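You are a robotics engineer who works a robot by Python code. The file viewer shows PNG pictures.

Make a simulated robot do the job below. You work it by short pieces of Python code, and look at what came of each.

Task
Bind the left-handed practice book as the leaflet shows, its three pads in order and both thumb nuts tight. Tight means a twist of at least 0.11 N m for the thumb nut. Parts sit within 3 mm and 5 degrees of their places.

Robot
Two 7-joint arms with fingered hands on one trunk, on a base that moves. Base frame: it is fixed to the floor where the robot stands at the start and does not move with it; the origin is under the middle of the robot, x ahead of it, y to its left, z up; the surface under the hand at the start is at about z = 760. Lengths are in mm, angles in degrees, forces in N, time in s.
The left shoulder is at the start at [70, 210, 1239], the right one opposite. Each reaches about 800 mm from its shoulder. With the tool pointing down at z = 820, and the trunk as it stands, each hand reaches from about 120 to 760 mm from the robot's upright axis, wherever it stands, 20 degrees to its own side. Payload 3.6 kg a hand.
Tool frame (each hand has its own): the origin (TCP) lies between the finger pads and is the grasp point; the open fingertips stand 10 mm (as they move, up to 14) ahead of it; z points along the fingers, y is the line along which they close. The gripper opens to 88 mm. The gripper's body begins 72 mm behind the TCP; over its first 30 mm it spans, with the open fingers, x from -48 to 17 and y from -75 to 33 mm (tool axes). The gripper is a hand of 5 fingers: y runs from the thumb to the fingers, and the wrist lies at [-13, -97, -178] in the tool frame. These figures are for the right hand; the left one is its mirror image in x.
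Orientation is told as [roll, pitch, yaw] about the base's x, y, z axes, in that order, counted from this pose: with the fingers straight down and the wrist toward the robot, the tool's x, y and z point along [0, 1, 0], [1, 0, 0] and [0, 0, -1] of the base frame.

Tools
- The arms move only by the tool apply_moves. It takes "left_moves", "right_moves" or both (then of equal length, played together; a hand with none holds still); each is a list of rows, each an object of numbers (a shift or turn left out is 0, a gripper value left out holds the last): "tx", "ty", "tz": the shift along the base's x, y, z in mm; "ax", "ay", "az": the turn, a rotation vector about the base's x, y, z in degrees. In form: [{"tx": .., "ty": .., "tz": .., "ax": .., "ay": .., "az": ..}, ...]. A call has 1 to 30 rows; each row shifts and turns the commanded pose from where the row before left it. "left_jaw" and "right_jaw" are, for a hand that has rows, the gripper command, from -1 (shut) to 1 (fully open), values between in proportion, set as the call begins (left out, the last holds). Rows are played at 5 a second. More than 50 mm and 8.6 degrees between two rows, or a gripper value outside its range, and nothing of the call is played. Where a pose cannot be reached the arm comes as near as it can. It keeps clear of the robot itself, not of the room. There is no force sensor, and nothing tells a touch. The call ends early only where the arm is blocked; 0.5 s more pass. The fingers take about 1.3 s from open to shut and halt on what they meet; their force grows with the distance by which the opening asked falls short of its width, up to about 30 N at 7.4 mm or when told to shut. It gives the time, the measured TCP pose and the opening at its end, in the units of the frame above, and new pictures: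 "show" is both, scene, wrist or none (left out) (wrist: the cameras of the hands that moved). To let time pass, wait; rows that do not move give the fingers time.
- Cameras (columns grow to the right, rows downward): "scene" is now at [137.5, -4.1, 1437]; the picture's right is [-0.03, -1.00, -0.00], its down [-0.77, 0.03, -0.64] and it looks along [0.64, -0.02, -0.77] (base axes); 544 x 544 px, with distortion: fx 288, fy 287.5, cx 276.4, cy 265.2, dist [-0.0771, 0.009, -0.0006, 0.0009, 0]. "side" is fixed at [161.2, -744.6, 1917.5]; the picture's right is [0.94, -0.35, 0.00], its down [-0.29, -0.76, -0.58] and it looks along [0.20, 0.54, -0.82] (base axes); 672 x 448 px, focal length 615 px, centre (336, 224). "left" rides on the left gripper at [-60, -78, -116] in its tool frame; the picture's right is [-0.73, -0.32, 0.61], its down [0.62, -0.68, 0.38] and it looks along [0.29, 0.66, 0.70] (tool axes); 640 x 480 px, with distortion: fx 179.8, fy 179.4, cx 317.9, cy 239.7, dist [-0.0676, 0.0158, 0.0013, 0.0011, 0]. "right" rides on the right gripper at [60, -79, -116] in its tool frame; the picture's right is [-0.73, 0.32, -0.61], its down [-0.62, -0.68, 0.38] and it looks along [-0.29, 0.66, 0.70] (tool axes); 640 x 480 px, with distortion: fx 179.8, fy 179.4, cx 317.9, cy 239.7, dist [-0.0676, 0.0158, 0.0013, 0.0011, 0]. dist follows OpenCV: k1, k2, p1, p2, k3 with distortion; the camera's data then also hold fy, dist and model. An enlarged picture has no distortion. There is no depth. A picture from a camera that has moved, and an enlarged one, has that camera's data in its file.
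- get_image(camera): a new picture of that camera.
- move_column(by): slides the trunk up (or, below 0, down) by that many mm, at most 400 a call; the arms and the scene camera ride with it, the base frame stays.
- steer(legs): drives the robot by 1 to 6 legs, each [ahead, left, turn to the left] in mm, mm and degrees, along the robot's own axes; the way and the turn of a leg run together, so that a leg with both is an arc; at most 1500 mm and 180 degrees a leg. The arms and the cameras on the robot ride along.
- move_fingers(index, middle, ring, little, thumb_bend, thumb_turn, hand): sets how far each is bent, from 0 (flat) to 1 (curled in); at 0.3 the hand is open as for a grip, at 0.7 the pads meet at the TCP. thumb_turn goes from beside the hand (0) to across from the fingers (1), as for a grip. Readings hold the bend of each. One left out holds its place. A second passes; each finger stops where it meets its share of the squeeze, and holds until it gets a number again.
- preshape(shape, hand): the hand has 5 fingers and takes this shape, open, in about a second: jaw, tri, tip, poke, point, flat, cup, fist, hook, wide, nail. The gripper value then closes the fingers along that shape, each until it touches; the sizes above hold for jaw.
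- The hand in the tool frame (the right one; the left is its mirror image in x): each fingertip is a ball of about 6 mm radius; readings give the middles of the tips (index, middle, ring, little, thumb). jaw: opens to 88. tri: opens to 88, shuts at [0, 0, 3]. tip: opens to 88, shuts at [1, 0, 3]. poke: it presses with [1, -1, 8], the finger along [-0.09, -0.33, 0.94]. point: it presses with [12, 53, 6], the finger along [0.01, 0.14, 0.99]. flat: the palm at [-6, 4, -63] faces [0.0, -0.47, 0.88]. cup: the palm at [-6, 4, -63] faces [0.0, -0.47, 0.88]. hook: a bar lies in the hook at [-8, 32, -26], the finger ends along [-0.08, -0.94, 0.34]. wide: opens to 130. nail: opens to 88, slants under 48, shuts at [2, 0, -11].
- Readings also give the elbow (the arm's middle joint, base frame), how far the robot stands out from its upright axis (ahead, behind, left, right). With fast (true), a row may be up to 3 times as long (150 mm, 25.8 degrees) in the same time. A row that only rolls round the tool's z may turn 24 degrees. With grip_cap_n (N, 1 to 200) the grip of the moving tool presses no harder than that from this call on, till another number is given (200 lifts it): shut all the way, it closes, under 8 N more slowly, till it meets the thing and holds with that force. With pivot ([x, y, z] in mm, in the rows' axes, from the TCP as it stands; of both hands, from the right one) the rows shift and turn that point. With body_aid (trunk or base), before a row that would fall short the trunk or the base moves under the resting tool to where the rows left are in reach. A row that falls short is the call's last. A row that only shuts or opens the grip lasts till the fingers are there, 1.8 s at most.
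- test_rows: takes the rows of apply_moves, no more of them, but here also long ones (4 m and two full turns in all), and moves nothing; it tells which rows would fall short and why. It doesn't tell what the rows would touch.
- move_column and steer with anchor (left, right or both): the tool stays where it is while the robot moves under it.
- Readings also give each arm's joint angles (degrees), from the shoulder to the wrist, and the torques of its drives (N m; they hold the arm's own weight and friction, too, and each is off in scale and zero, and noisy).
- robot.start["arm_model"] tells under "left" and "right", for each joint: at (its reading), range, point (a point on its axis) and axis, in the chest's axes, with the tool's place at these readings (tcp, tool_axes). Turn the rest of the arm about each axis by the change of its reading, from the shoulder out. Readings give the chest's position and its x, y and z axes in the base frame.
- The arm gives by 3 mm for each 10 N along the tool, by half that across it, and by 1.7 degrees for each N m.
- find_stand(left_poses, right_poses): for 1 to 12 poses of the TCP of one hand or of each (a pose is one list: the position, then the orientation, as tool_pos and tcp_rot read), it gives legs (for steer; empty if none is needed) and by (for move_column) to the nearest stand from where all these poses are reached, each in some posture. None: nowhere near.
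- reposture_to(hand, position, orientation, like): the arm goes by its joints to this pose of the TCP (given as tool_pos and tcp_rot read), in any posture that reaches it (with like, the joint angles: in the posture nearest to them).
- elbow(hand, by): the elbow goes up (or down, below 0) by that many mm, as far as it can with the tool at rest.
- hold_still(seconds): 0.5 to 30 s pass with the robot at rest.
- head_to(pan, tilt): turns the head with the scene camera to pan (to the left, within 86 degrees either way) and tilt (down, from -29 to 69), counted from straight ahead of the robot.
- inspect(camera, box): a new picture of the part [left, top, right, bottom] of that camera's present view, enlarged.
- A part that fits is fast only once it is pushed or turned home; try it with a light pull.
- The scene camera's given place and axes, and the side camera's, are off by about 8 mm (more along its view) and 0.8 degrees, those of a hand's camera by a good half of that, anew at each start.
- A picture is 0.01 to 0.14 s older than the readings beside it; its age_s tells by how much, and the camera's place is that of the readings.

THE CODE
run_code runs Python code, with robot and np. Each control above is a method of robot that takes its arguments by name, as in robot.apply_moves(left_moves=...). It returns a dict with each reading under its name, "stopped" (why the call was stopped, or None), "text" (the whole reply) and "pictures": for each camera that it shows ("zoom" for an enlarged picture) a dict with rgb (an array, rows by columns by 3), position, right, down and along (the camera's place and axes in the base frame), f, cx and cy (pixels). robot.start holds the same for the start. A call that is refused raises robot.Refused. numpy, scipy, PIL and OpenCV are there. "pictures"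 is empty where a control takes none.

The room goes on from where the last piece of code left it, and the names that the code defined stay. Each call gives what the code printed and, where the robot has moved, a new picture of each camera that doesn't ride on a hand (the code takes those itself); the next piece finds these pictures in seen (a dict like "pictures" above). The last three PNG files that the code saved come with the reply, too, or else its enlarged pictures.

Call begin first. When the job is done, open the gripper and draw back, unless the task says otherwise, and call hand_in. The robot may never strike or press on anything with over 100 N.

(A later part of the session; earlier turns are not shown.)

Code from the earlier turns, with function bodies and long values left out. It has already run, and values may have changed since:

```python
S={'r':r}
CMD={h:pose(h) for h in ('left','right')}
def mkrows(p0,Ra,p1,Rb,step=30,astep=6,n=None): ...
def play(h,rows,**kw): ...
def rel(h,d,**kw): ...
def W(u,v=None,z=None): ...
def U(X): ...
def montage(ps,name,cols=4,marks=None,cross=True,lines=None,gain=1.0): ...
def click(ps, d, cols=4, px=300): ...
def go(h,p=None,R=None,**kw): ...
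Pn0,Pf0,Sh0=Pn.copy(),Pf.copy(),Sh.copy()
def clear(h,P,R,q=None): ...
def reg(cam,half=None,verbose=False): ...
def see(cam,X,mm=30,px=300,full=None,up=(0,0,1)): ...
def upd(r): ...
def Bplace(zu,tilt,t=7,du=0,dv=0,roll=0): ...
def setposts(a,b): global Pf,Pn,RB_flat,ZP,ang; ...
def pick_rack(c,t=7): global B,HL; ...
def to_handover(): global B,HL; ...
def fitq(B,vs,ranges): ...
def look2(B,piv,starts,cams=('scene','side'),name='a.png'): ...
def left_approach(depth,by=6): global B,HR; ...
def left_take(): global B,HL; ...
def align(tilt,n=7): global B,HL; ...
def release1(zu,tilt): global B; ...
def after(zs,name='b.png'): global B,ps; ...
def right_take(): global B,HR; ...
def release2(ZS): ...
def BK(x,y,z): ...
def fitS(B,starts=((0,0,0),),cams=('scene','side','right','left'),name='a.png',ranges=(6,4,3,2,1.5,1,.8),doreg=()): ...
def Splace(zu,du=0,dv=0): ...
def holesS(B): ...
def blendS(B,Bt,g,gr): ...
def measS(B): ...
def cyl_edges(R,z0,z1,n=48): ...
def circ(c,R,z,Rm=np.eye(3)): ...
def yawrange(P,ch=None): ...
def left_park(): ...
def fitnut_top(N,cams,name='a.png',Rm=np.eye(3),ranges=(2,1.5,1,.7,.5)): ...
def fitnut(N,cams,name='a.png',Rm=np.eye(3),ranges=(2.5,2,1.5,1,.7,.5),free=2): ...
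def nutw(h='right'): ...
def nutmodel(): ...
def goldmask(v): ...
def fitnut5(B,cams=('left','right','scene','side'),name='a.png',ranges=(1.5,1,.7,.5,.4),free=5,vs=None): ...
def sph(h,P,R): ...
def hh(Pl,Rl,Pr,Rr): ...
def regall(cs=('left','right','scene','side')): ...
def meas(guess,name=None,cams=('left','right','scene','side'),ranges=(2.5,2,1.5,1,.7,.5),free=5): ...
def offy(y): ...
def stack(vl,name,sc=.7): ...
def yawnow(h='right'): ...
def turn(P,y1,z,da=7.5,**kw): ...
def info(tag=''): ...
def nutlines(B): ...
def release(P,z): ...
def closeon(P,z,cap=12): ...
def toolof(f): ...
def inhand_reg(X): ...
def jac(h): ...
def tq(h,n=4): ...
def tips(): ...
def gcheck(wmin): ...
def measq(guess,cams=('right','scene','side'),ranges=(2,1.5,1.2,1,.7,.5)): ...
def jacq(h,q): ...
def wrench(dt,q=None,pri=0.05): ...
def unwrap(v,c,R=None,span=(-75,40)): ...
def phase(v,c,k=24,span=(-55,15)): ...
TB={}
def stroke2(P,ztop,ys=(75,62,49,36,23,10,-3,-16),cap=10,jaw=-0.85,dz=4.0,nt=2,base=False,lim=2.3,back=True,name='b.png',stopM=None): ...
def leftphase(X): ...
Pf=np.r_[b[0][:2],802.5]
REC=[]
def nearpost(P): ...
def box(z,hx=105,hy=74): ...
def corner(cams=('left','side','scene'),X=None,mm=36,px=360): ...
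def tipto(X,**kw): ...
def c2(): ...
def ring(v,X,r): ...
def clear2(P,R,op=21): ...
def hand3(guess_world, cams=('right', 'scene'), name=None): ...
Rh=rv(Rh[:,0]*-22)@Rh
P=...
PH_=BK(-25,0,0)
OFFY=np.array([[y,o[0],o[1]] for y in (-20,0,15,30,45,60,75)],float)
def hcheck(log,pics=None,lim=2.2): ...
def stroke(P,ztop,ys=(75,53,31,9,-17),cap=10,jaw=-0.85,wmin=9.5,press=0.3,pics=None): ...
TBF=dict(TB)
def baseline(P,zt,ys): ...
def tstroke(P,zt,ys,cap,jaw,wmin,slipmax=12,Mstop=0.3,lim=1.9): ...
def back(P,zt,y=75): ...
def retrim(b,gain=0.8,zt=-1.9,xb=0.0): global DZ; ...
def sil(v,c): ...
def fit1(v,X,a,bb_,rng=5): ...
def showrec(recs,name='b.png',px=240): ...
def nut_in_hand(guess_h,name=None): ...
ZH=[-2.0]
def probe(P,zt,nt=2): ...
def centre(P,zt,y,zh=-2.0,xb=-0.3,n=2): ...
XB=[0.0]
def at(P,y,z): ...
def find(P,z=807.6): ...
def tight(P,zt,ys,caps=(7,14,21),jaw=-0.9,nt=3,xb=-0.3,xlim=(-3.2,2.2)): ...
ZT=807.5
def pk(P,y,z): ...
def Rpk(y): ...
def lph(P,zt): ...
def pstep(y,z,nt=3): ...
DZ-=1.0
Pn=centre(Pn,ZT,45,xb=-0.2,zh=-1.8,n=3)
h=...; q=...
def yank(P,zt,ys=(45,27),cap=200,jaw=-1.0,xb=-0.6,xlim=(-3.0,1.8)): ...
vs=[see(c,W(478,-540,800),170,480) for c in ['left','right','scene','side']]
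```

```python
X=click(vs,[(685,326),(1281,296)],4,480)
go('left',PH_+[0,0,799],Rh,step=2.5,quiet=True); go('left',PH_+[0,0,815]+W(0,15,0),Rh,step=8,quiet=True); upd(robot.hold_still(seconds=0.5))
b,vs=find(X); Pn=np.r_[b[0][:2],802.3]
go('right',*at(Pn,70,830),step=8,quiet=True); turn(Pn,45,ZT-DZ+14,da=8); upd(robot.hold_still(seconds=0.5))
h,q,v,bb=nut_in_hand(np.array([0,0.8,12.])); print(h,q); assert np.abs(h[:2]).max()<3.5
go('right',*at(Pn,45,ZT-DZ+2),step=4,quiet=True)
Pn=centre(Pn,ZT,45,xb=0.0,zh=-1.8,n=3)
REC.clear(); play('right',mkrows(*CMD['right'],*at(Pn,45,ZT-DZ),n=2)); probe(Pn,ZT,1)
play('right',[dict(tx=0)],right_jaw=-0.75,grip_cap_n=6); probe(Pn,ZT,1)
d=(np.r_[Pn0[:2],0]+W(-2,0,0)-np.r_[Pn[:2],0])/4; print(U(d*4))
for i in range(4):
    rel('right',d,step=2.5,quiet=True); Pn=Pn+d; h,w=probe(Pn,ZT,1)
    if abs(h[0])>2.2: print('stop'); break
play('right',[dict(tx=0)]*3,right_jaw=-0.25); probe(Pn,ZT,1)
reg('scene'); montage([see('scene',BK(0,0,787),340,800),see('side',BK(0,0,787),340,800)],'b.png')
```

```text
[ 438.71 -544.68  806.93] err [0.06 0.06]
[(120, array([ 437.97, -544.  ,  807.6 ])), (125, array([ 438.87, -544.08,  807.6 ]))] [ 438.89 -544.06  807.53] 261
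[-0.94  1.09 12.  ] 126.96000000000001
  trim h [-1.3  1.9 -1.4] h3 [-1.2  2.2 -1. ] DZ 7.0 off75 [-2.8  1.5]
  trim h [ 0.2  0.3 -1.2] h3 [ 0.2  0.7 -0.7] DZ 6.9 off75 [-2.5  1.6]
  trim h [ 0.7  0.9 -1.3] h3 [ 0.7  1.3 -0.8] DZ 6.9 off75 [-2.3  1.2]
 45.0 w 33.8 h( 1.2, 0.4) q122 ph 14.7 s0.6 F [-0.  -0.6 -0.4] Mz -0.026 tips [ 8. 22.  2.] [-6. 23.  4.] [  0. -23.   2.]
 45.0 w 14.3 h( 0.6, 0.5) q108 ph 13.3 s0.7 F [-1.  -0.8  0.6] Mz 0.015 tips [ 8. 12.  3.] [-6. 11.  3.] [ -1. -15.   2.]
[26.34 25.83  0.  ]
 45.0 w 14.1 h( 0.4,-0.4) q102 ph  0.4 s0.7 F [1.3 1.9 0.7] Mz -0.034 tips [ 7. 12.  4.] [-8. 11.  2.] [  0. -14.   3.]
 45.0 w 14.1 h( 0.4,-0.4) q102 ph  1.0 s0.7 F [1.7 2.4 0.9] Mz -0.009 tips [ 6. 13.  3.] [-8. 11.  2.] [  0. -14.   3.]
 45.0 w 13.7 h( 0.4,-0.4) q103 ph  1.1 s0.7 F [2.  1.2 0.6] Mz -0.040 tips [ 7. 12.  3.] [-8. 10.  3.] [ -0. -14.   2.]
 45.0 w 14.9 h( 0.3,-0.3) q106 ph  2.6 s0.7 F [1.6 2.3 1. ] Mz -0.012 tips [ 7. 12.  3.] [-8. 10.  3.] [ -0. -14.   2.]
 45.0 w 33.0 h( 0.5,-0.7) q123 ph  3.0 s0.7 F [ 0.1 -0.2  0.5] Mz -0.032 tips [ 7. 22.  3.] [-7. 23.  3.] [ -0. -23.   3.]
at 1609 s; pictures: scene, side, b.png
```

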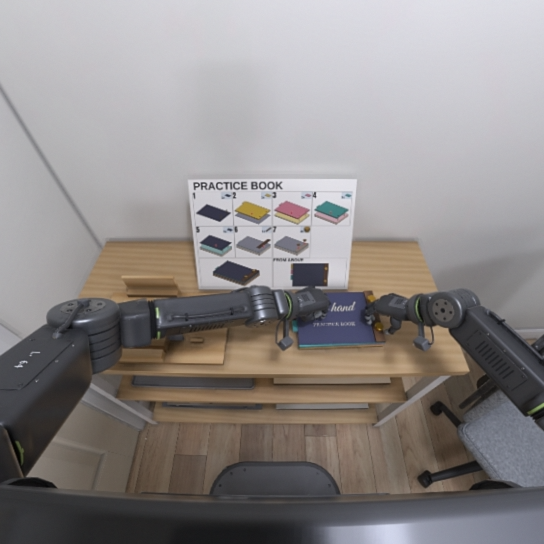

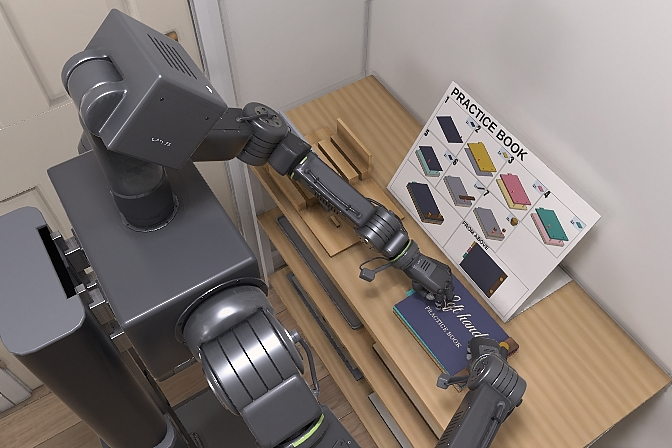

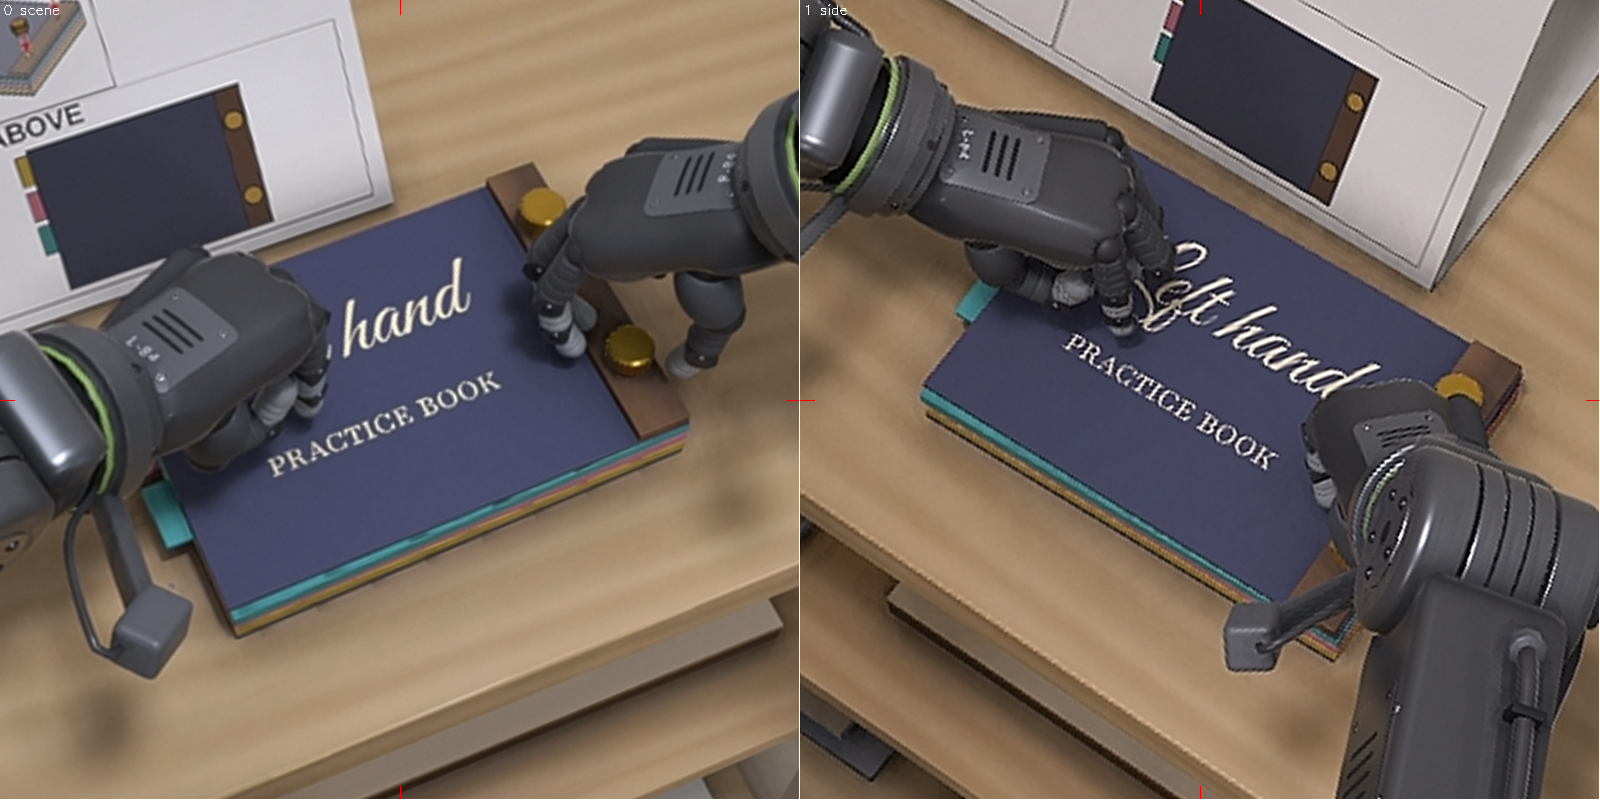

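```python
rel('right',[0,0,30],step=8,quiet=True)
def mf(**k):
    r=upd(robot.move_fingers(hand='right',**k)); t=np.array(r['right_fingertips']); print(k,'->',r['right_bend'],t[0],t[1],t[4],'w',r['right_grip_width'],r.get('right_shape')); return r
for a,t in ((0.55,0.55),(0.6,0.6),(0.64,0.64),(0.67,0.67),(0.7,0.7)): r=mf(index=a,middle=a,thumb_bend=t)
print(r['text'][:400])
mf(index=0.55,middle=0.55,thumb_bend=0.6,thumb_turn=0.95); mf(thumb_turn=1.0)
```

```text
{'index': 0.55, 'middle': 0.55, 'thumb_bend': 0.55} -> [0.55, 0.55, 0.95, 0.96, 0.56, 1.0] [ 4.9 23.4  3.1] [-8.8 21.4  3.7] [ -0.1 -23.1   2.8] w 31.2 fingers
{'index': 0.6, 'middle': 0.6, 'thumb_bend': 0.6} -> [0.6, 0.6, 0.95, 0.96, 0.59, 1.0] [ 4.7 17.   3.1] [-9.4 16.5  2.9] [ -0.7 -18.6   3.1] w 20.5 fingers
{'index': 0.64, 'middle': 0.64, 'thumb_bend': 0.64} -> [0.65, 0.64, 0.95, 0.96, 0.64, 1.0] [ 4.8 12.3  2. ] [-9.1 12.7  3. ] [  1.1 -13.5   3.7] w 11.4 fingers
{'index': 0.67, 'middle': 0.67, 'thumb_bend': 0.67} -> [0.68, 0.67, 0.95, 0.96, 0.67, 1.0] [5.2 8.9 3.4] [-8.8  9.6  3. ] [  0.7 -10.3   2.9] w 4.8 fingers
{'index': 0.7, 'middle': 0.7, 'thumb_bend': 0.7} -> [0.7, 0.7, 0.95, 0.96, 0.7, 1.0] [5.4 4.5 3.3] [-8.4  6.   3.1] [ 0.5 -7.9  2.8] w 0.0 fingers
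time: 1615.4
left_tool_pos: [557.3, -274.7, 813.0]
left_tcp_rot: [-0.2, -22.0, -53.4]
left_grip_width: 0.0
left_shape: poke
left_bend: [0.71, 0.93, 0.95, 0.96, 1.0, 1.0]
left_fingertips: [[-1.7, -0.1, 2.4], [8.0, -3.0, -40.4], [21.2, -6.3, -45.8], [31.8, -7.2, -52.2], [-5.1, -2.6, -35.3]]
left_joint angles: [53.5, 16.4, -94.3, 78.3, 40.1, -11.6, 18.9]
left_joint torques: [12.15, -0.12, 4.65, 2.77,
{'index': 0.55, 'middle': 0.55, 'thumb_bend': 0.6, 'thumb_turn': 0.95} -> [0.64, 0.64, 0.95, 0.96, 0.6, 0.97] [ 3.8 12.5  2.7] [-8.9 13.1  2.7] [  6.3 -17.6   3.2] w 16.0 fingers
{'thumb_turn': 1.0} -> [0.56, 0.55, 0.95, 0.96, 0.61, 1.0] [ 5.1 21.7  4. ] [-10.7  21.3   3.5] [  0.4 -18.3   2.8] w 24.6 fingers
at 1618 s; pictures: scene, side
```

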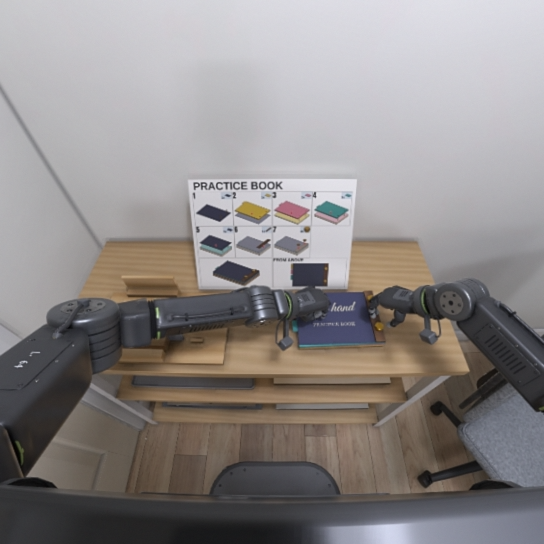

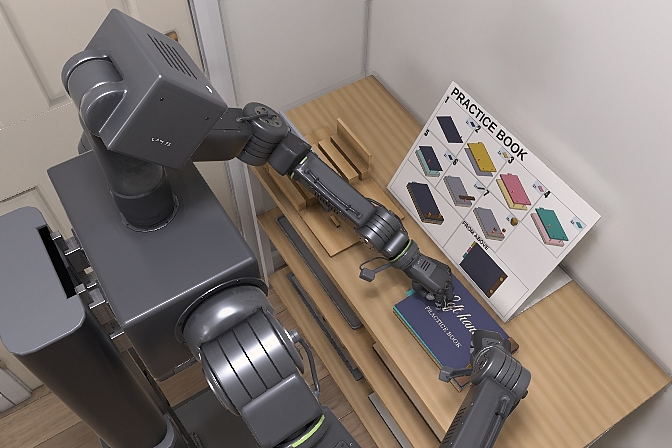

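```python
mf(index=0.55,middle=0.55,thumb_bend=0.56)
b,vs=find(Pn); Pn=np.r_[b[0][:2],802.3]
bf,vs=find(Pn+W(79.8,5,0)); setposts(Pn,np.r_[bf[0][:2],802.5]); C0=Bplace(784,0,3)[0]*[1,1,0]; PH_=BK(-25,0,0); print(U(PH_))
go('left',PH_+[0,0,803],Rh,step=8,quiet=True); go('left',PH_+[0,0,786.5],Rh,step=2,quiet=True)
go('right',*at(Pn,45,ZT-DZ+12),step=6,quiet=True); go('right',*at(Pn,45,ZT-DZ),step=4,quiet=True)
Pn=centre(Pn,ZT,45,xb=0.5,zh=-2.0,n=3)
REC.clear(); turn(Pn,49,ZT-DZ); turn(Pn,45,ZT-DZ); h,w=probe(Pn,ZT,3); TB[45]=REC[-1]['t']
if abs(h[0]-0.5)<0.9:
    play('right',[dict(tx=0)],grip_cap_n=200)
    mf(index=0.625,middle=0.64,thumb_bend=0.62); probe(Pn,ZT,2)
    mf(index=0.655,middle=0.665,thumb_bend=0.665); probe(Pn,ZT,2)
showrec(REC,px=400)
```

```text
{'index': 0.55, 'middle': 0.55, 'thumb_bend': 0.56} -> [0.56, 0.55, 0.95, 0.96, 0.57, 1.0] [ 5.1 21.7  4. ] [-10.1  23.1   3.7] [ -0.3 -21.5   3.1] w 29.3 fingers
[(116, array([ 463.88, -519.03,  807.6 ])), (126, array([ 464.38, -519.34,  807.6 ]))] [ 464.46 -519.22  807.27] 261
[(81, array([ 544.63, -514.78,  807.6 ])), (34, array([ 545.19, -514.13,  807.6 ]))] [ 545.06 -514.18  807.69] 142
ang 3.5758387344885527 ZP 802.4 d 80.76109585396038
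[ 497.44 -399.53    0.  ]
  trim h [-0.9  1.6 -1.8] h3 [-0.8  1.8 -1.6] DZ 7.4 off75 [-3.9  1.6]
  trim h [ 0.6  0.6 -1.9] h3 [ 0.8  0.6 -1.8] DZ 7.7 off75 [-3.8  1.6]
  trim h [ 0.4  0.9 -2.1] h3 [ 0.9  0.8 -2.2] DZ 7.7 off75 [-3.7  1.6]
 45.0 w 29.3 h( 0.6, 0.2) q122 ph  2.2 s0.7 F [-0.  -0.4  0.8] Mz -0.018 tips [ 5. 22.  4.] [-10.  23.   4.] [ -0. -22.   3.]
{'index': 0.625, 'middle': 0.64, 'thumb_bend': 0.62} -> [0.62, 0.64, 0.95, 0.96, 0.62, 1.0] [ 5.1 15.2  3. ] [-10.1  12.6   2.8] [  0.1 -16.7   3.5] w 17.1 fingers
 45.0 w 17.1 h( 0.8, 0.3) q115 ph  2.3 s0.7 F [ 0.4  0.4 -0.4] Mz 0.024 tips [ 5. 15.  3.] [-10.  13.   3.] [  0. -17.   4.]
{'index': 0.655, 'middle': 0.665, 'thumb_bend': 0.665} -> [0.62, 0.65, 0.95, 0.96, 0.66, 1.0] [ 4.7 13.5  3.9] [-9.6 11.1  4.1] [ -0.7 -12.5   3.5] w 11.6 fingers
 45.0 w 12.0 h( 0.8, 1.1) q108 ph  1.5 s0.7 F [ 1.9  1.6 -1.2] Mz 0.038 tips [ 6. 13.  4.] [-10.   9.   3.] [  0. -13.   3.]
at 1637 s; pictures: scene, side, b.png
```

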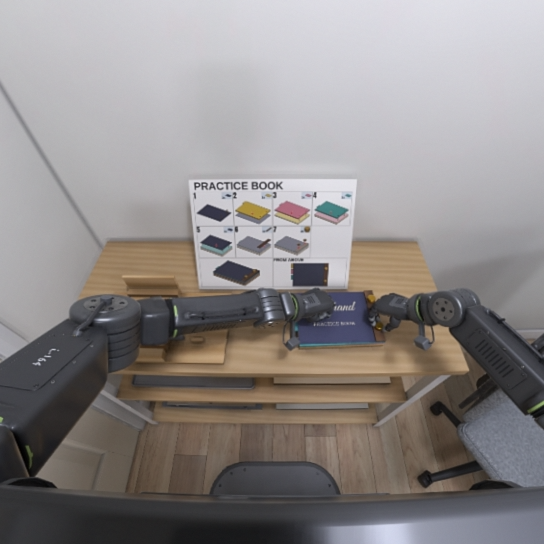

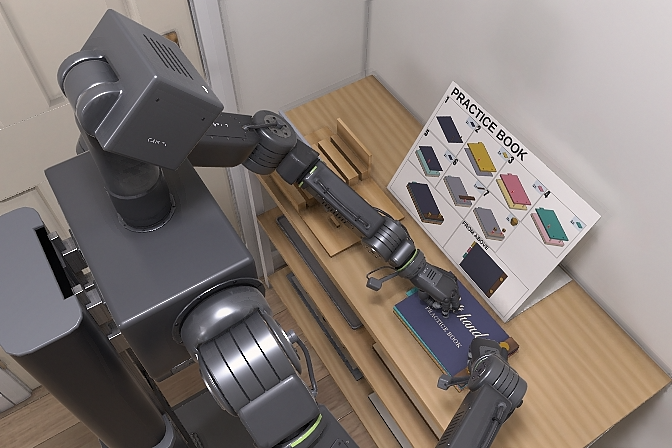

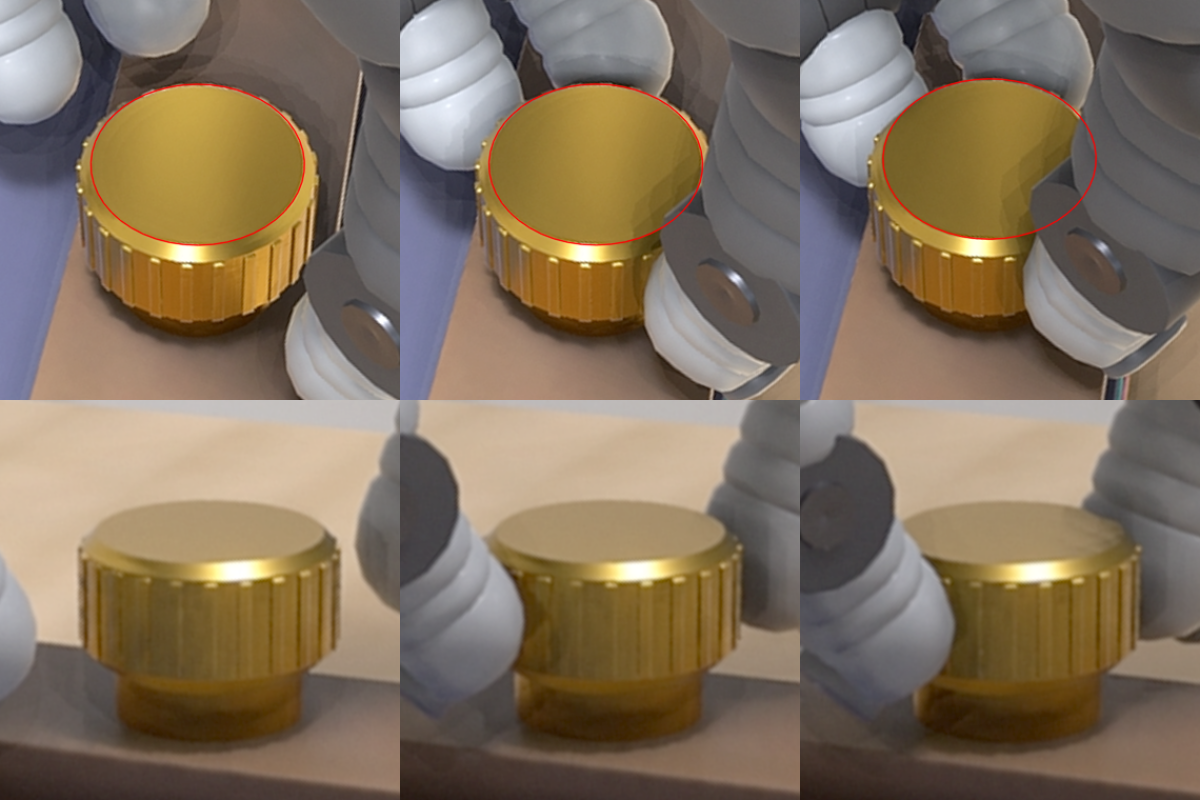

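```python
def okgrip(h):
    i,m,t=tips(); return (-1.5<h[0]<3.0) and t[1]<-8 and abs(t[0])<5 and i[0]<11
mf(index=0.68,middle=0.675,thumb_bend=0.70); h,w=probe(Pn,ZT,2)
for y in (41,37,33,29,25):
    if not okgrip(h): print('stop'); break
    turn(Pn,y,ZT-DZ); h,w=probe(Pn,ZT,2)
showrec(REC[2:],px=270)
```

```text
{'index': 0.68, 'middle': 0.675, 'thumb_bend': 0.7} -> [0.58, 0.66, 0.95, 0.96, 0.7, 1.0] [ 6.  15.7  6.1] [-9.   9.7  3.6] [ -0.8 -10.9   4.9] w 11.7 fingers
 45.0 w 11.8 h( 1.4, 2.4) q99 ph  2.1 s0.7 F [ 5.5  5.3 -3.1] Mz 0.147 tips [ 6. 16.  6.] [-9. 10.  4.] [ -1. -11.   5.]
 41.0 w 11.7 h( 1.2, 2.6) q105 ph  2.3 s0.7 F [ 5.8  5.  -2.7] Mz 0.080 tips [ 6. 16.  6.] [-10.  10.   4.] [ -2. -11.   4.]
 37.0 w 11.4 h( 1.4, 2.8) q107 ph  2.4 s0.7 F [ 4.9  2.7 -0.7] Mz 0.067 tips [ 6. 16.  6.] [-10.  10.   4.] [ -2. -10.   4.]
 33.0 w 11.4 h( 1.3, 3.0) q114 ph  2.0 s0.7 F [ 5.1  2.3 -0.8] Mz 0.009 tips [ 6. 16.  6.] [-10.  10.   4.] [ -4. -10.   4.]
 29.0 w 11.5 h( 1.3, 3.1) q113 ph  2.1 s0.7 F [ 4.7  2.  -0. ] Mz 0.016 tips [ 6. 16.  6.] [-10.  10.   4.] [ -5. -10.   4.]
 25.0 w 12.5 h( 1.5, 1.4) q111 ph  2.0 s0.7 F [ 3.4  2.8 -0.5] Mz -0.026 tips [ 6. 13.  7.] [-9. 11.  5.] [  1. -14.   4.]
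at 1647 s; pictures: scene, side, b.png
```

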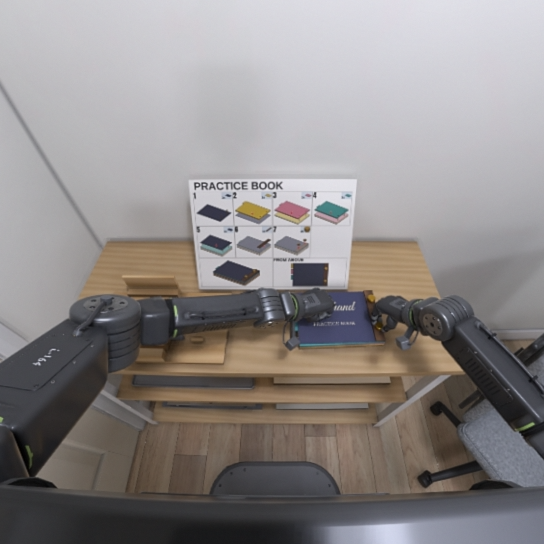

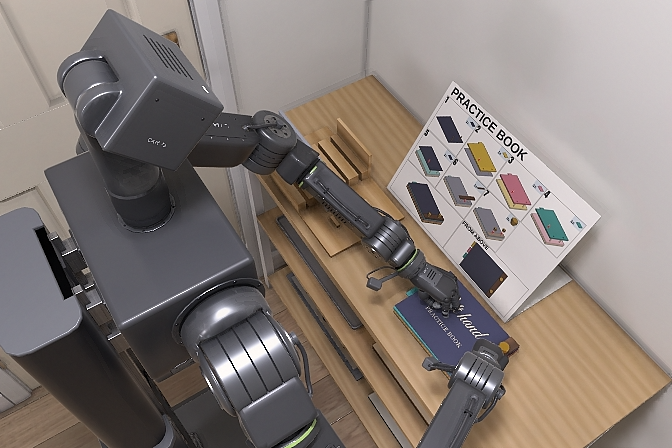

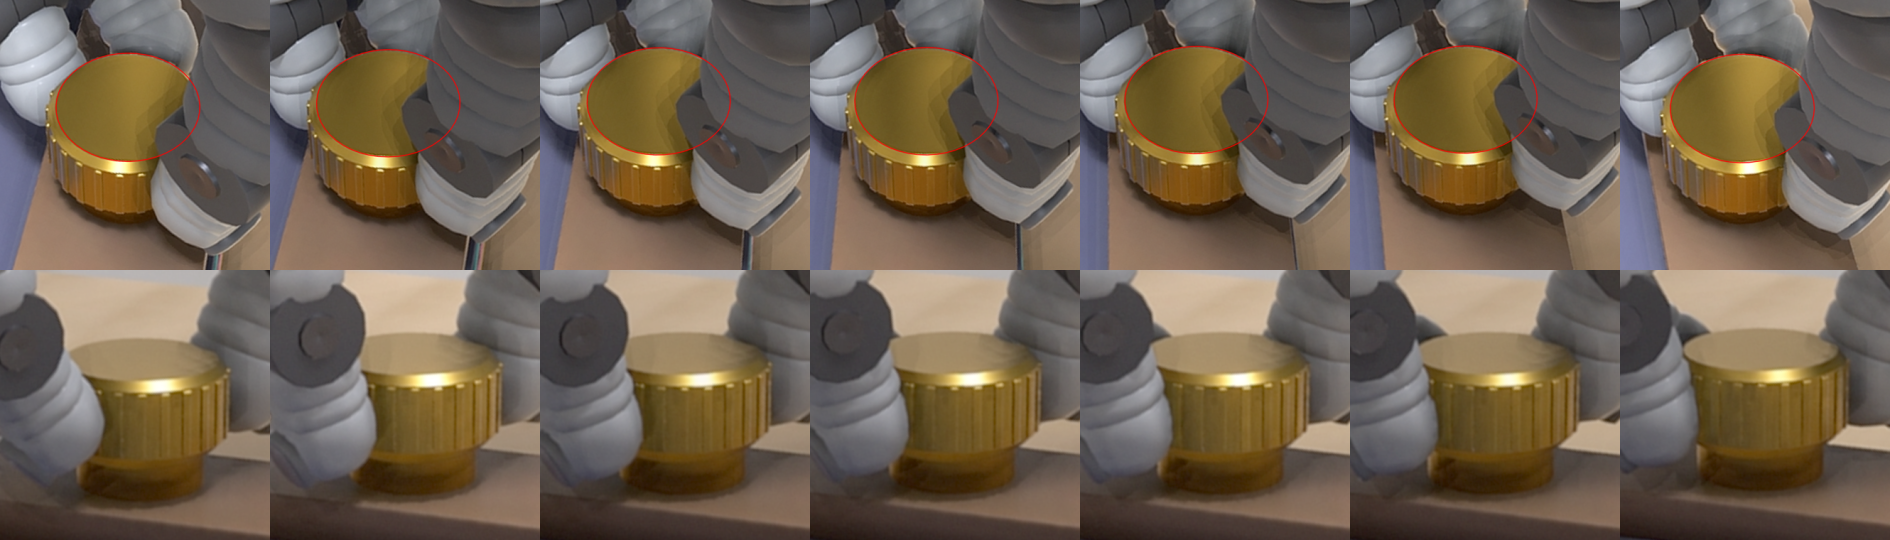

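```python
import inspect as _i
print('P',U(P),'Pn',U(Pn),'Pf',U(Pf),'ZT',ZT,'DZ',DZ,'XB',XB,'ZH',ZH)
print(TB.keys() if hasattr(TB,'keys') else type(TB), TBF.keys() if hasattr(TBF,'keys') else type(TBF))
print(S['r']['text'])
```

```text
P [ 527.44 -516.83  802.5 ] Pn [ 464.43 -519.25  802.3 ] Pf [ 545.06 -514.18  802.5 ] ZT 807.5 DZ 7.658372005194678 XB [0] ZH [-2.0]
dict_keys([45, 39, 33, 27, 21, 15]) dict_keys([75.0, 68.5, 62.0, 55.5, 49.0, 42.5, 36.0, 29.5, 23.0, 16.5, 10.0, 3.5, -3.0, -9.5, -16.0])
time: 1647.5
left_tool_pos: [567.9, -287.9, 793.0]
left_tcp_rot: [-0.3, -22.4, -53.3]
left_grip_width: 0.0
left_shape: poke
left_bend: [0.69, 0.93, 0.95, 0.96, 1.0, 1.0]
left_fingertips: [[-1.9, 2.5, 2.8], [8.0, -3.0, -40.4], [21.2, -6.3, -45.8], [31.8, -7.2, -52.2], [-5.1, -2.6, -35.3]]
left_joint angles: [54.5, 10.9, -98.9, 68.6, 43.4, -5.6, 18.3]
left_joint torques: [7.02, 1.73, 0.14, -0.6, -0.22, -1.63, -0.13]
left_elbow: [319.5, 45.7, 1055.1]
right_tool_pos: [562.0, -418.4, 806.7]
right_tcp_rot: [-0.2, 0.2, 37.6]
right_grip_width: 12.5
right_shape: fingers
right_bend: [0.6, 0.66, 0.95, 0.96, 0.67, 1.0]
right_fingertips: [[5.8, 13.4, 6.7], [-8.9, 10.7, 4.7], [-20.7, -5.6, -47.2], [-30.4, -7.1, -51.7], [0.8, -14.2, 4.1]]
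right_joint angles: [2.0, 43.6, -19.7, 104.2, 42.8, -52.3, -2.4]
right_joint torques: [6.74, 4.67, 3.33, 4.43, 0.17, 0.65, 0.11]
right_elbow: [244.6, -639.4, 1010.0]
trunk travel left (down, up): [-775.0, 165.0]
robot x, y, heading: [56.5, -256.7, 11.8]
stands out: [539.0, 267.0, 310.0, 492.0]
chest position: [57.0, -255.7, 1238.2]
chest axes: [[0.979, 0.2037, -0.0003], [-0.2037, 0.979, 0.0003], [0.0004, -0.0003, 1.0]]
head pan, tilt: [0.1, 50.0]
at 1647 s; pictures: none, as the robot has not moved
```

```python
REC.clear()
h,w=probe(Pn,ZT,3)
mf(index=0.55,middle=0.55,thumb_bend=0.56)
h,w=probe(Pn,ZT,3)
showrec(REC,'b.png',px=380)
montage([see('scene',np.r_[Pn[:2],800],260,500),see('side',np.r_[Pn[:2],800],260,500),see('left',np.r_[Pn[:2],800],160,500)],'a.png')
```

```text
25.0 w  0.1 h( 1.2,-3.6) q92 ph 11.6 s0.4 F [-1.1 -5.1  1.1] Mz -0.072 tips [ 5. 11.  5.] [-9. 11.  2.] [12.  7. -4.]
{'index': 0.55, 'middle': 0.55, 'thumb_bend': 0.56} -> [0.55, 0.55, 0.95, 0.96, 0.55, 1.0] [ 5.4 22.4  3.3] [-10.5  22.9   3.4] [  2.4 -23.3   3.4] w 30.2 fingers
 25.0 w 29.9 h( 0.5, 1.5) q123 ph  2.7 s0.7 F [-0.3 -0.3  0.9] Mz -0.027 tips [ 5. 22.  3.] [-10.  23.   3.] [  1. -22.   3.]
at 1652 s; pictures: scene, side, b.png, a.png
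```

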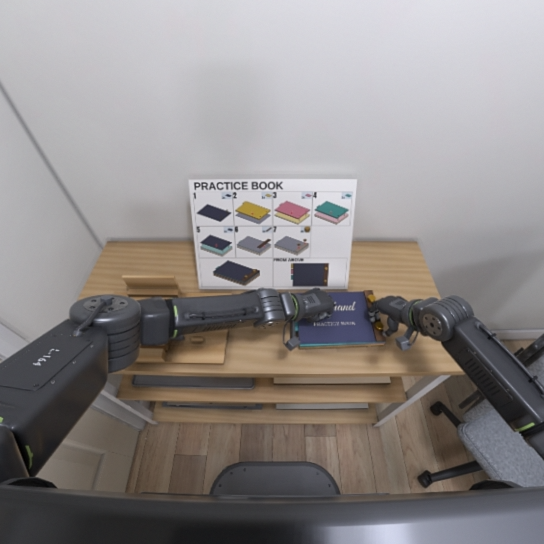

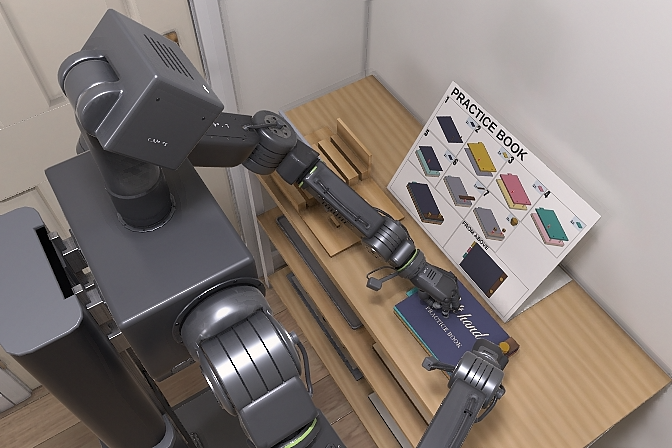

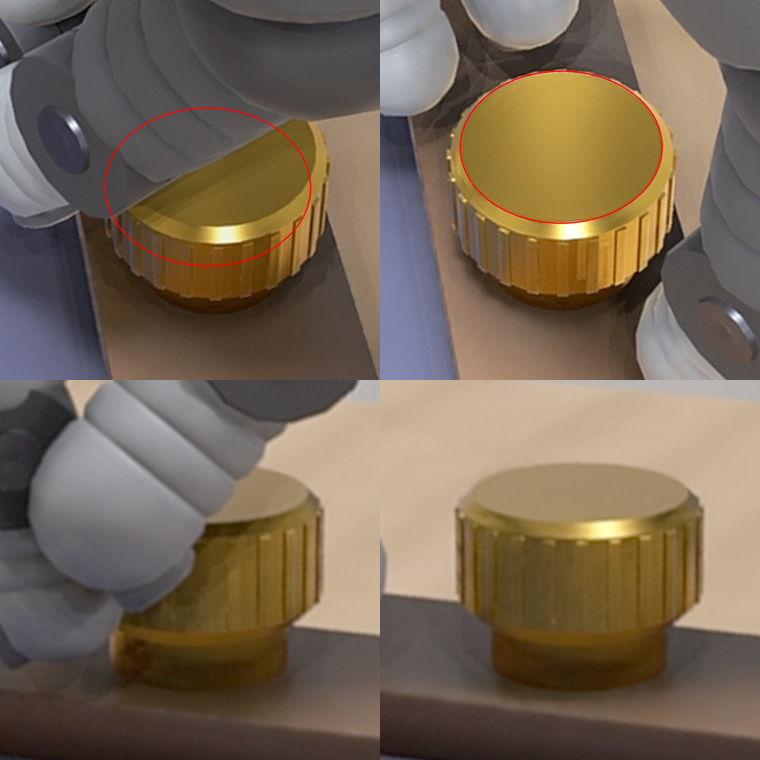

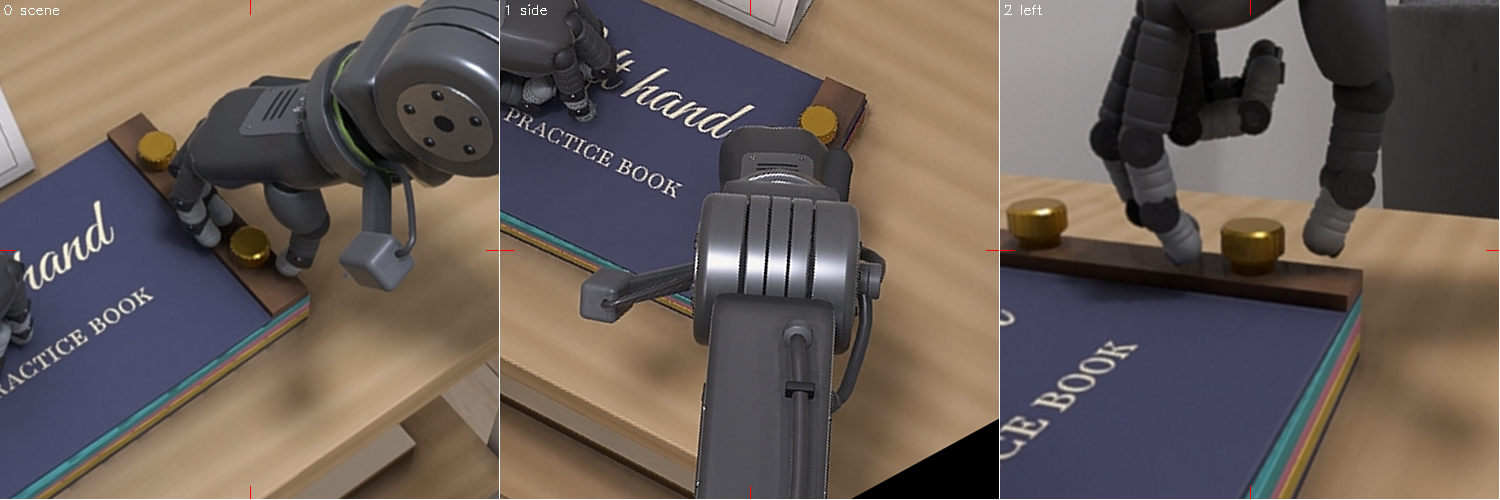

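```python
turn(Pn,49,ZT-DZ,da=8); 
Pn=centre(Pn,ZT,45,xb=0.5,n=2)
print(U(Pn))
REC.clear(); h,w=probe(Pn,ZT,3)
```

```text
trim h [ 0.1  0.9 -1.9] h3 [ 0.6  0.9 -1.7] DZ 7.9 off75 [-3.6  1.4]
  trim h [ 0.1  1.2 -2.4] h3 [ 0.7  0.9 -2.9] DZ 7.8 off75 [-3.8  1.3]
[ 465.07 -519.69  802.3 ]
 45.0 w 29.9 h(-0.1, 1.5) q122 ph  2.5 s0.7 F [ 0.6  0.2 -0.9] Mz 0.062 tips [ 5. 22.  3.] [-10.  23.   3.] [  1. -22.   3.]
at 1657 s; pictures: scene, side, 6630_zoom.png, 6635_zoom.png, 6638_zoom.png
```

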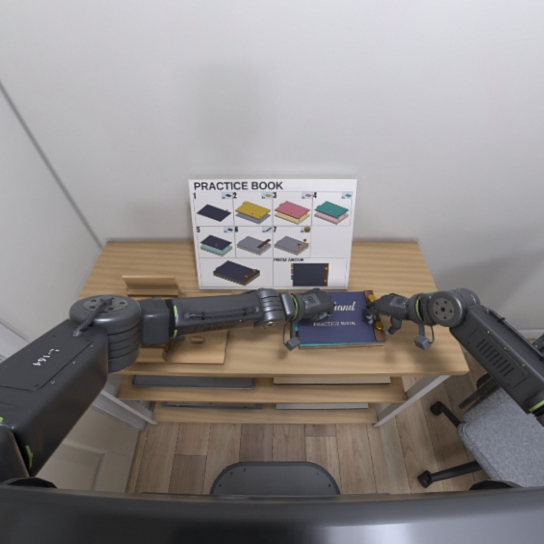

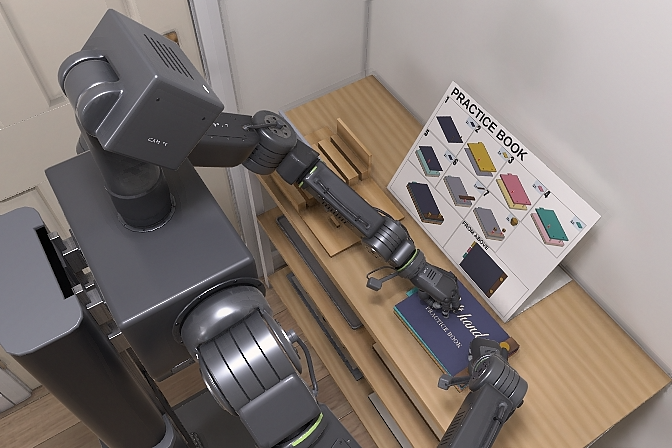

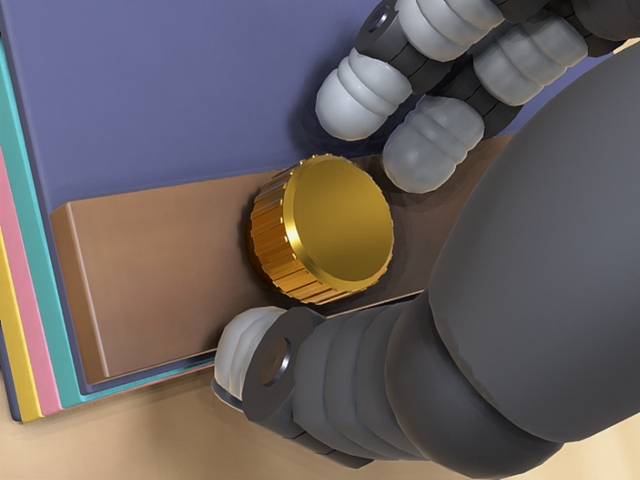

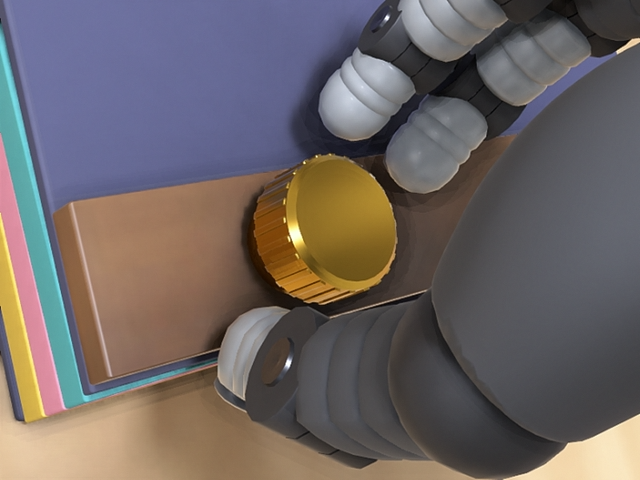

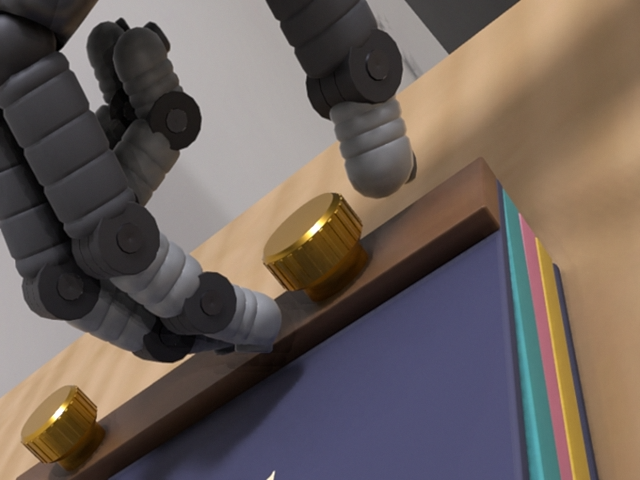

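```python
def fstroke(P,ys,stages=((.625,.64,.62),(.655,.665,.665),(.68,.675,.70)),nt=1):
    REC.clear(); h0,w0=probe(P,ZT,2)
    try:
        for s in stages:
            mf(index=s[0],middle=s[1],thumb_bend=s[2])
        h,w=probe(P,ZT,nt)
        for y in ys:
            if not okgrip(h): print('grip off'); break
            turn(P,y,ZT-DZ-0.1); h,w=probe(P,ZT,nt)
    finally:
        mf(index=0.55,middle=0.55,thumb_bend=0.56)
    h,w1=probe(P,ZT,3)
    ph=np.array([r['ph'] for r in REC]); d=(np.diff(ph)+12)%15-12
    print('steps',d.round(1),'Mz rel open',np.array([r['w'][5]-w1[5] for r in REC]).round(2))
    print('dt rel open'); 
    for r in REC: print(r['y'],(r['t']-REC[-1]['t']).round(2))
def okgrip(h):
    i,m,t=tips(); return (-1.8<h[0]<3.0) and t[1]<-8 and -7<t[0]<4 and i[0]<11
OFFY[:,1:]+=U(CMD['right'][1]@[0.4,-0.5,0])[:2]; play('right',mkrows(*CMD['right'],*at(Pn,45,ZT-DZ),n=2))
fstroke(Pn,(41,37,33,30))
showrec(REC,'b.png')
```

```text
 45.0 w 29.9 h( 1.2, 0.3) q122 ph  2.6 s0.7 F [ 0.4  0.2 -0.7] Mz 0.037 tips [ 5. 22.  3.] [-10.  23.   3.] [  1. -22.   3.]
{'index': 0.625, 'middle': 0.64, 'thumb_bend': 0.62} -> [0.62, 0.64, 0.95, 0.96, 0.62, 1.0] [ 5.  15.3  2.9] [-10.2  13.1   2.8] [ -3.  -14.7   2.6] w 16.3 fingers
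{'index': 0.655, 'middle': 0.665, 'thumb_bend': 0.665} -> [0.64, 0.66, 0.95, 0.96, 0.6, 1.0] [ 5.2 12.   3.7] [-9.9 11.3  2.8] [ -2.4 -13.5   0.9] w 12.2 fingers
{'index': 0.68, 'middle': 0.675, 'thumb_bend': 0.7} -> [0.61, 0.68, 0.95, 0.96, 0.7, 1.0] [ 5.9 13.3  4.8] [-10.5   9.6   3. ] [ -2.7 -14.7   3.1] w 12.7 fingers
 45.0 w 12.7 h( 2.9,-0.5) q113 ph  2.2 s0.7 F [-1.7  2.6 -3.2] Mz 0.028 tips [ 6. 13.  5.] [-10.  10.   3.] [ -3. -15.   3.]
 41.0 w 12.8 h( 2.9,-0.7) q118 ph  1.7 s0.7 F [-0.8  2.1 -1.8] Mz -0.013 tips [ 7. 12.  5.] [-10.  10.   3.] [ -3. -14.   5.]
 37.0 w 12.6 h( 1.8,-0.2) q106 ph  1.9 s0.7 F [-0.7  1.8 -0.8] Mz -0.009 tips [ 7. 12.  5.] [-10.  10.   3.] [ -2. -14.   5.]
 33.0 w 12.3 h( 2.0, 0.1) q110 ph  2.3 s0.7 F [ 0.5  0.9 -2.4] Mz 0.019 tips [ 7. 12.  5.] [-10.  10.   3.] [ -2. -14.   5.]
 30.0 w 12.3 h( 2.2, 0.2) q110 ph  2.1 s0.7 F [ 0.7  0.1 -2.3] Mz 0.058 tips [ 7. 12.  5.] [-10.  10.   3.] [ -2. -14.   5.]
{'index': 0.55, 'middle': 0.55, 'thumb_bend': 0.56} -> [0.55, 0.55, 0.95, 0.96, 0.56, 1.0] [ 4.9 23.1  2.9] [-10.6  21.7   3.5] [  0.3 -22.8   2.7] w 30.5 fingers
 30.0 w 30.1 h( 1.9, 0.7) q123 ph  2.6 s0.7 F [ 0.5 -0.2  0.1] Mz 0.007 tips [ 5. 23.  3.] [-11.  22.   4.] [  1. -22.   4.]
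steps [-0.4 -0.4  0.1  0.4 -0.2  0.5] Mz rel open [ 0.03  0.02 -0.02 -0.02  0.01  0.05  0.  ]
dt rel open
45.0 [ 0.54  0.26  0.18 -0.23  0.15 -0.09  0.  ]
45.0 [-1.33 -1.07 -1.53 -0.2   0.61 -0.54  0.11]
41.0 [-0.63 -0.91 -1.16 -0.04  0.48 -0.3   0.11]
37.0 [-0.77 -0.69 -0.84  0.16  0.46 -0.17  0.1 ]
33.0 [-0.94 -0.61 -0.79 -0.44  0.1  -0.17  0.01]
30.0 [-0.87  0.06 -0.64 -0.66  0.04 -0.16 -0.02]
30.0 [0. 0. 0. 0. 0. 0. 0.]
at 1671 s; pictures: scene, side, b.png
```

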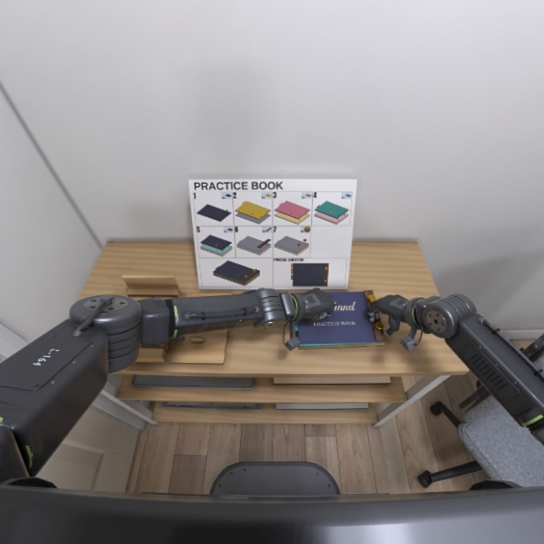

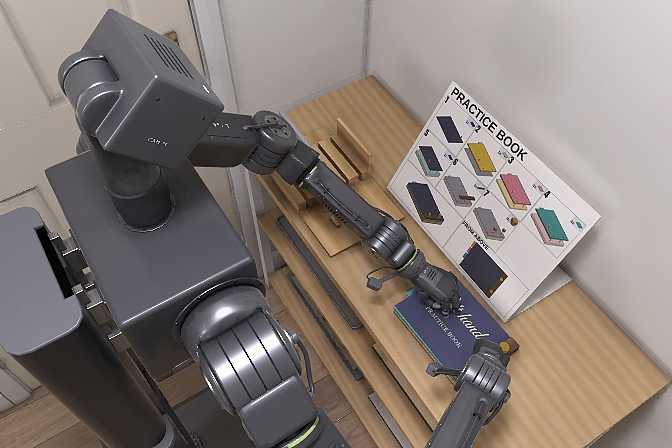

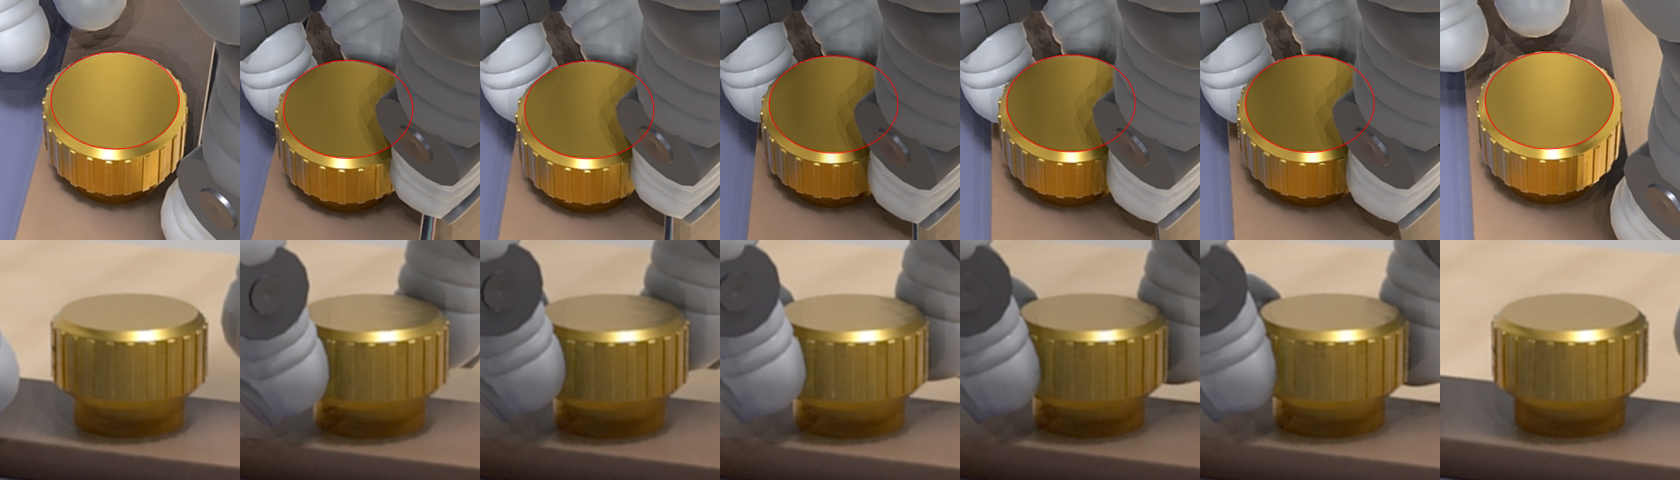

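```python
release(Pn,ZT-DZ); print(S['r']['right_shape'],S['r']['right_grip_width'])
turn(Pn,49,ZT-DZ,da=8)
Pn=centre(Pn,ZT,45,xb=-0.2,n=2)
d=yank(Pn,ZT,ys=(45,33))
showrec(REC,'b.png')
```

```text
tri 32.8
  trim h [ 1.1 -0.4 -2. ] h3 [ 1.7 -0.4 -2. ] DZ 8.2 off75 [-3.   1.1]
  trim h [-0.   1.4 -2.4] h3 [ 0.6  1.2 -2.7] DZ 8.2 off75 [-3.1  0.8]
 45.0 w 33.0 h( 0.2, 0.7) q122 ph  2.5 s0.7 F [ 0.4 -0.  -0.7] Mz 0.057 tips [ 6. 23.  3.] [-7. 23.  2.] [ -1. -22.   3.]
 45.0 w  7.4 h( 0.6, 1.9) q102 ph  2.4 s0.7 F [0.1 3.  1. ] Mz 0.007 tips [ 8. 12.  4.] [-9.  7.  2.] [  0. -12.   2.]
 33.0 w  7.3 h( 1.1, 0.9) q107 ph  2.9 s0.7 F [-2.5  1.9  0.8] Mz 0.043 tips [ 9. 10.  3.] [-6.  8.  2.] [ -2. -13.   2.]
 33.0 w 33.6 h(-0.5, 1.4) q123 ph  2.8 s0.7 F [-0.  -0.3  0.8] Mz -0.006 tips [ 7. 23.  5.] [-8. 22.  3.] [ -0. -23.   2.]
steps [-0.1  0.5 -0.1] net 0.2 Mz rel. to open [0.01 0.05] first reading -0.08
at 1686 s; pictures: scene, side, b.png
```

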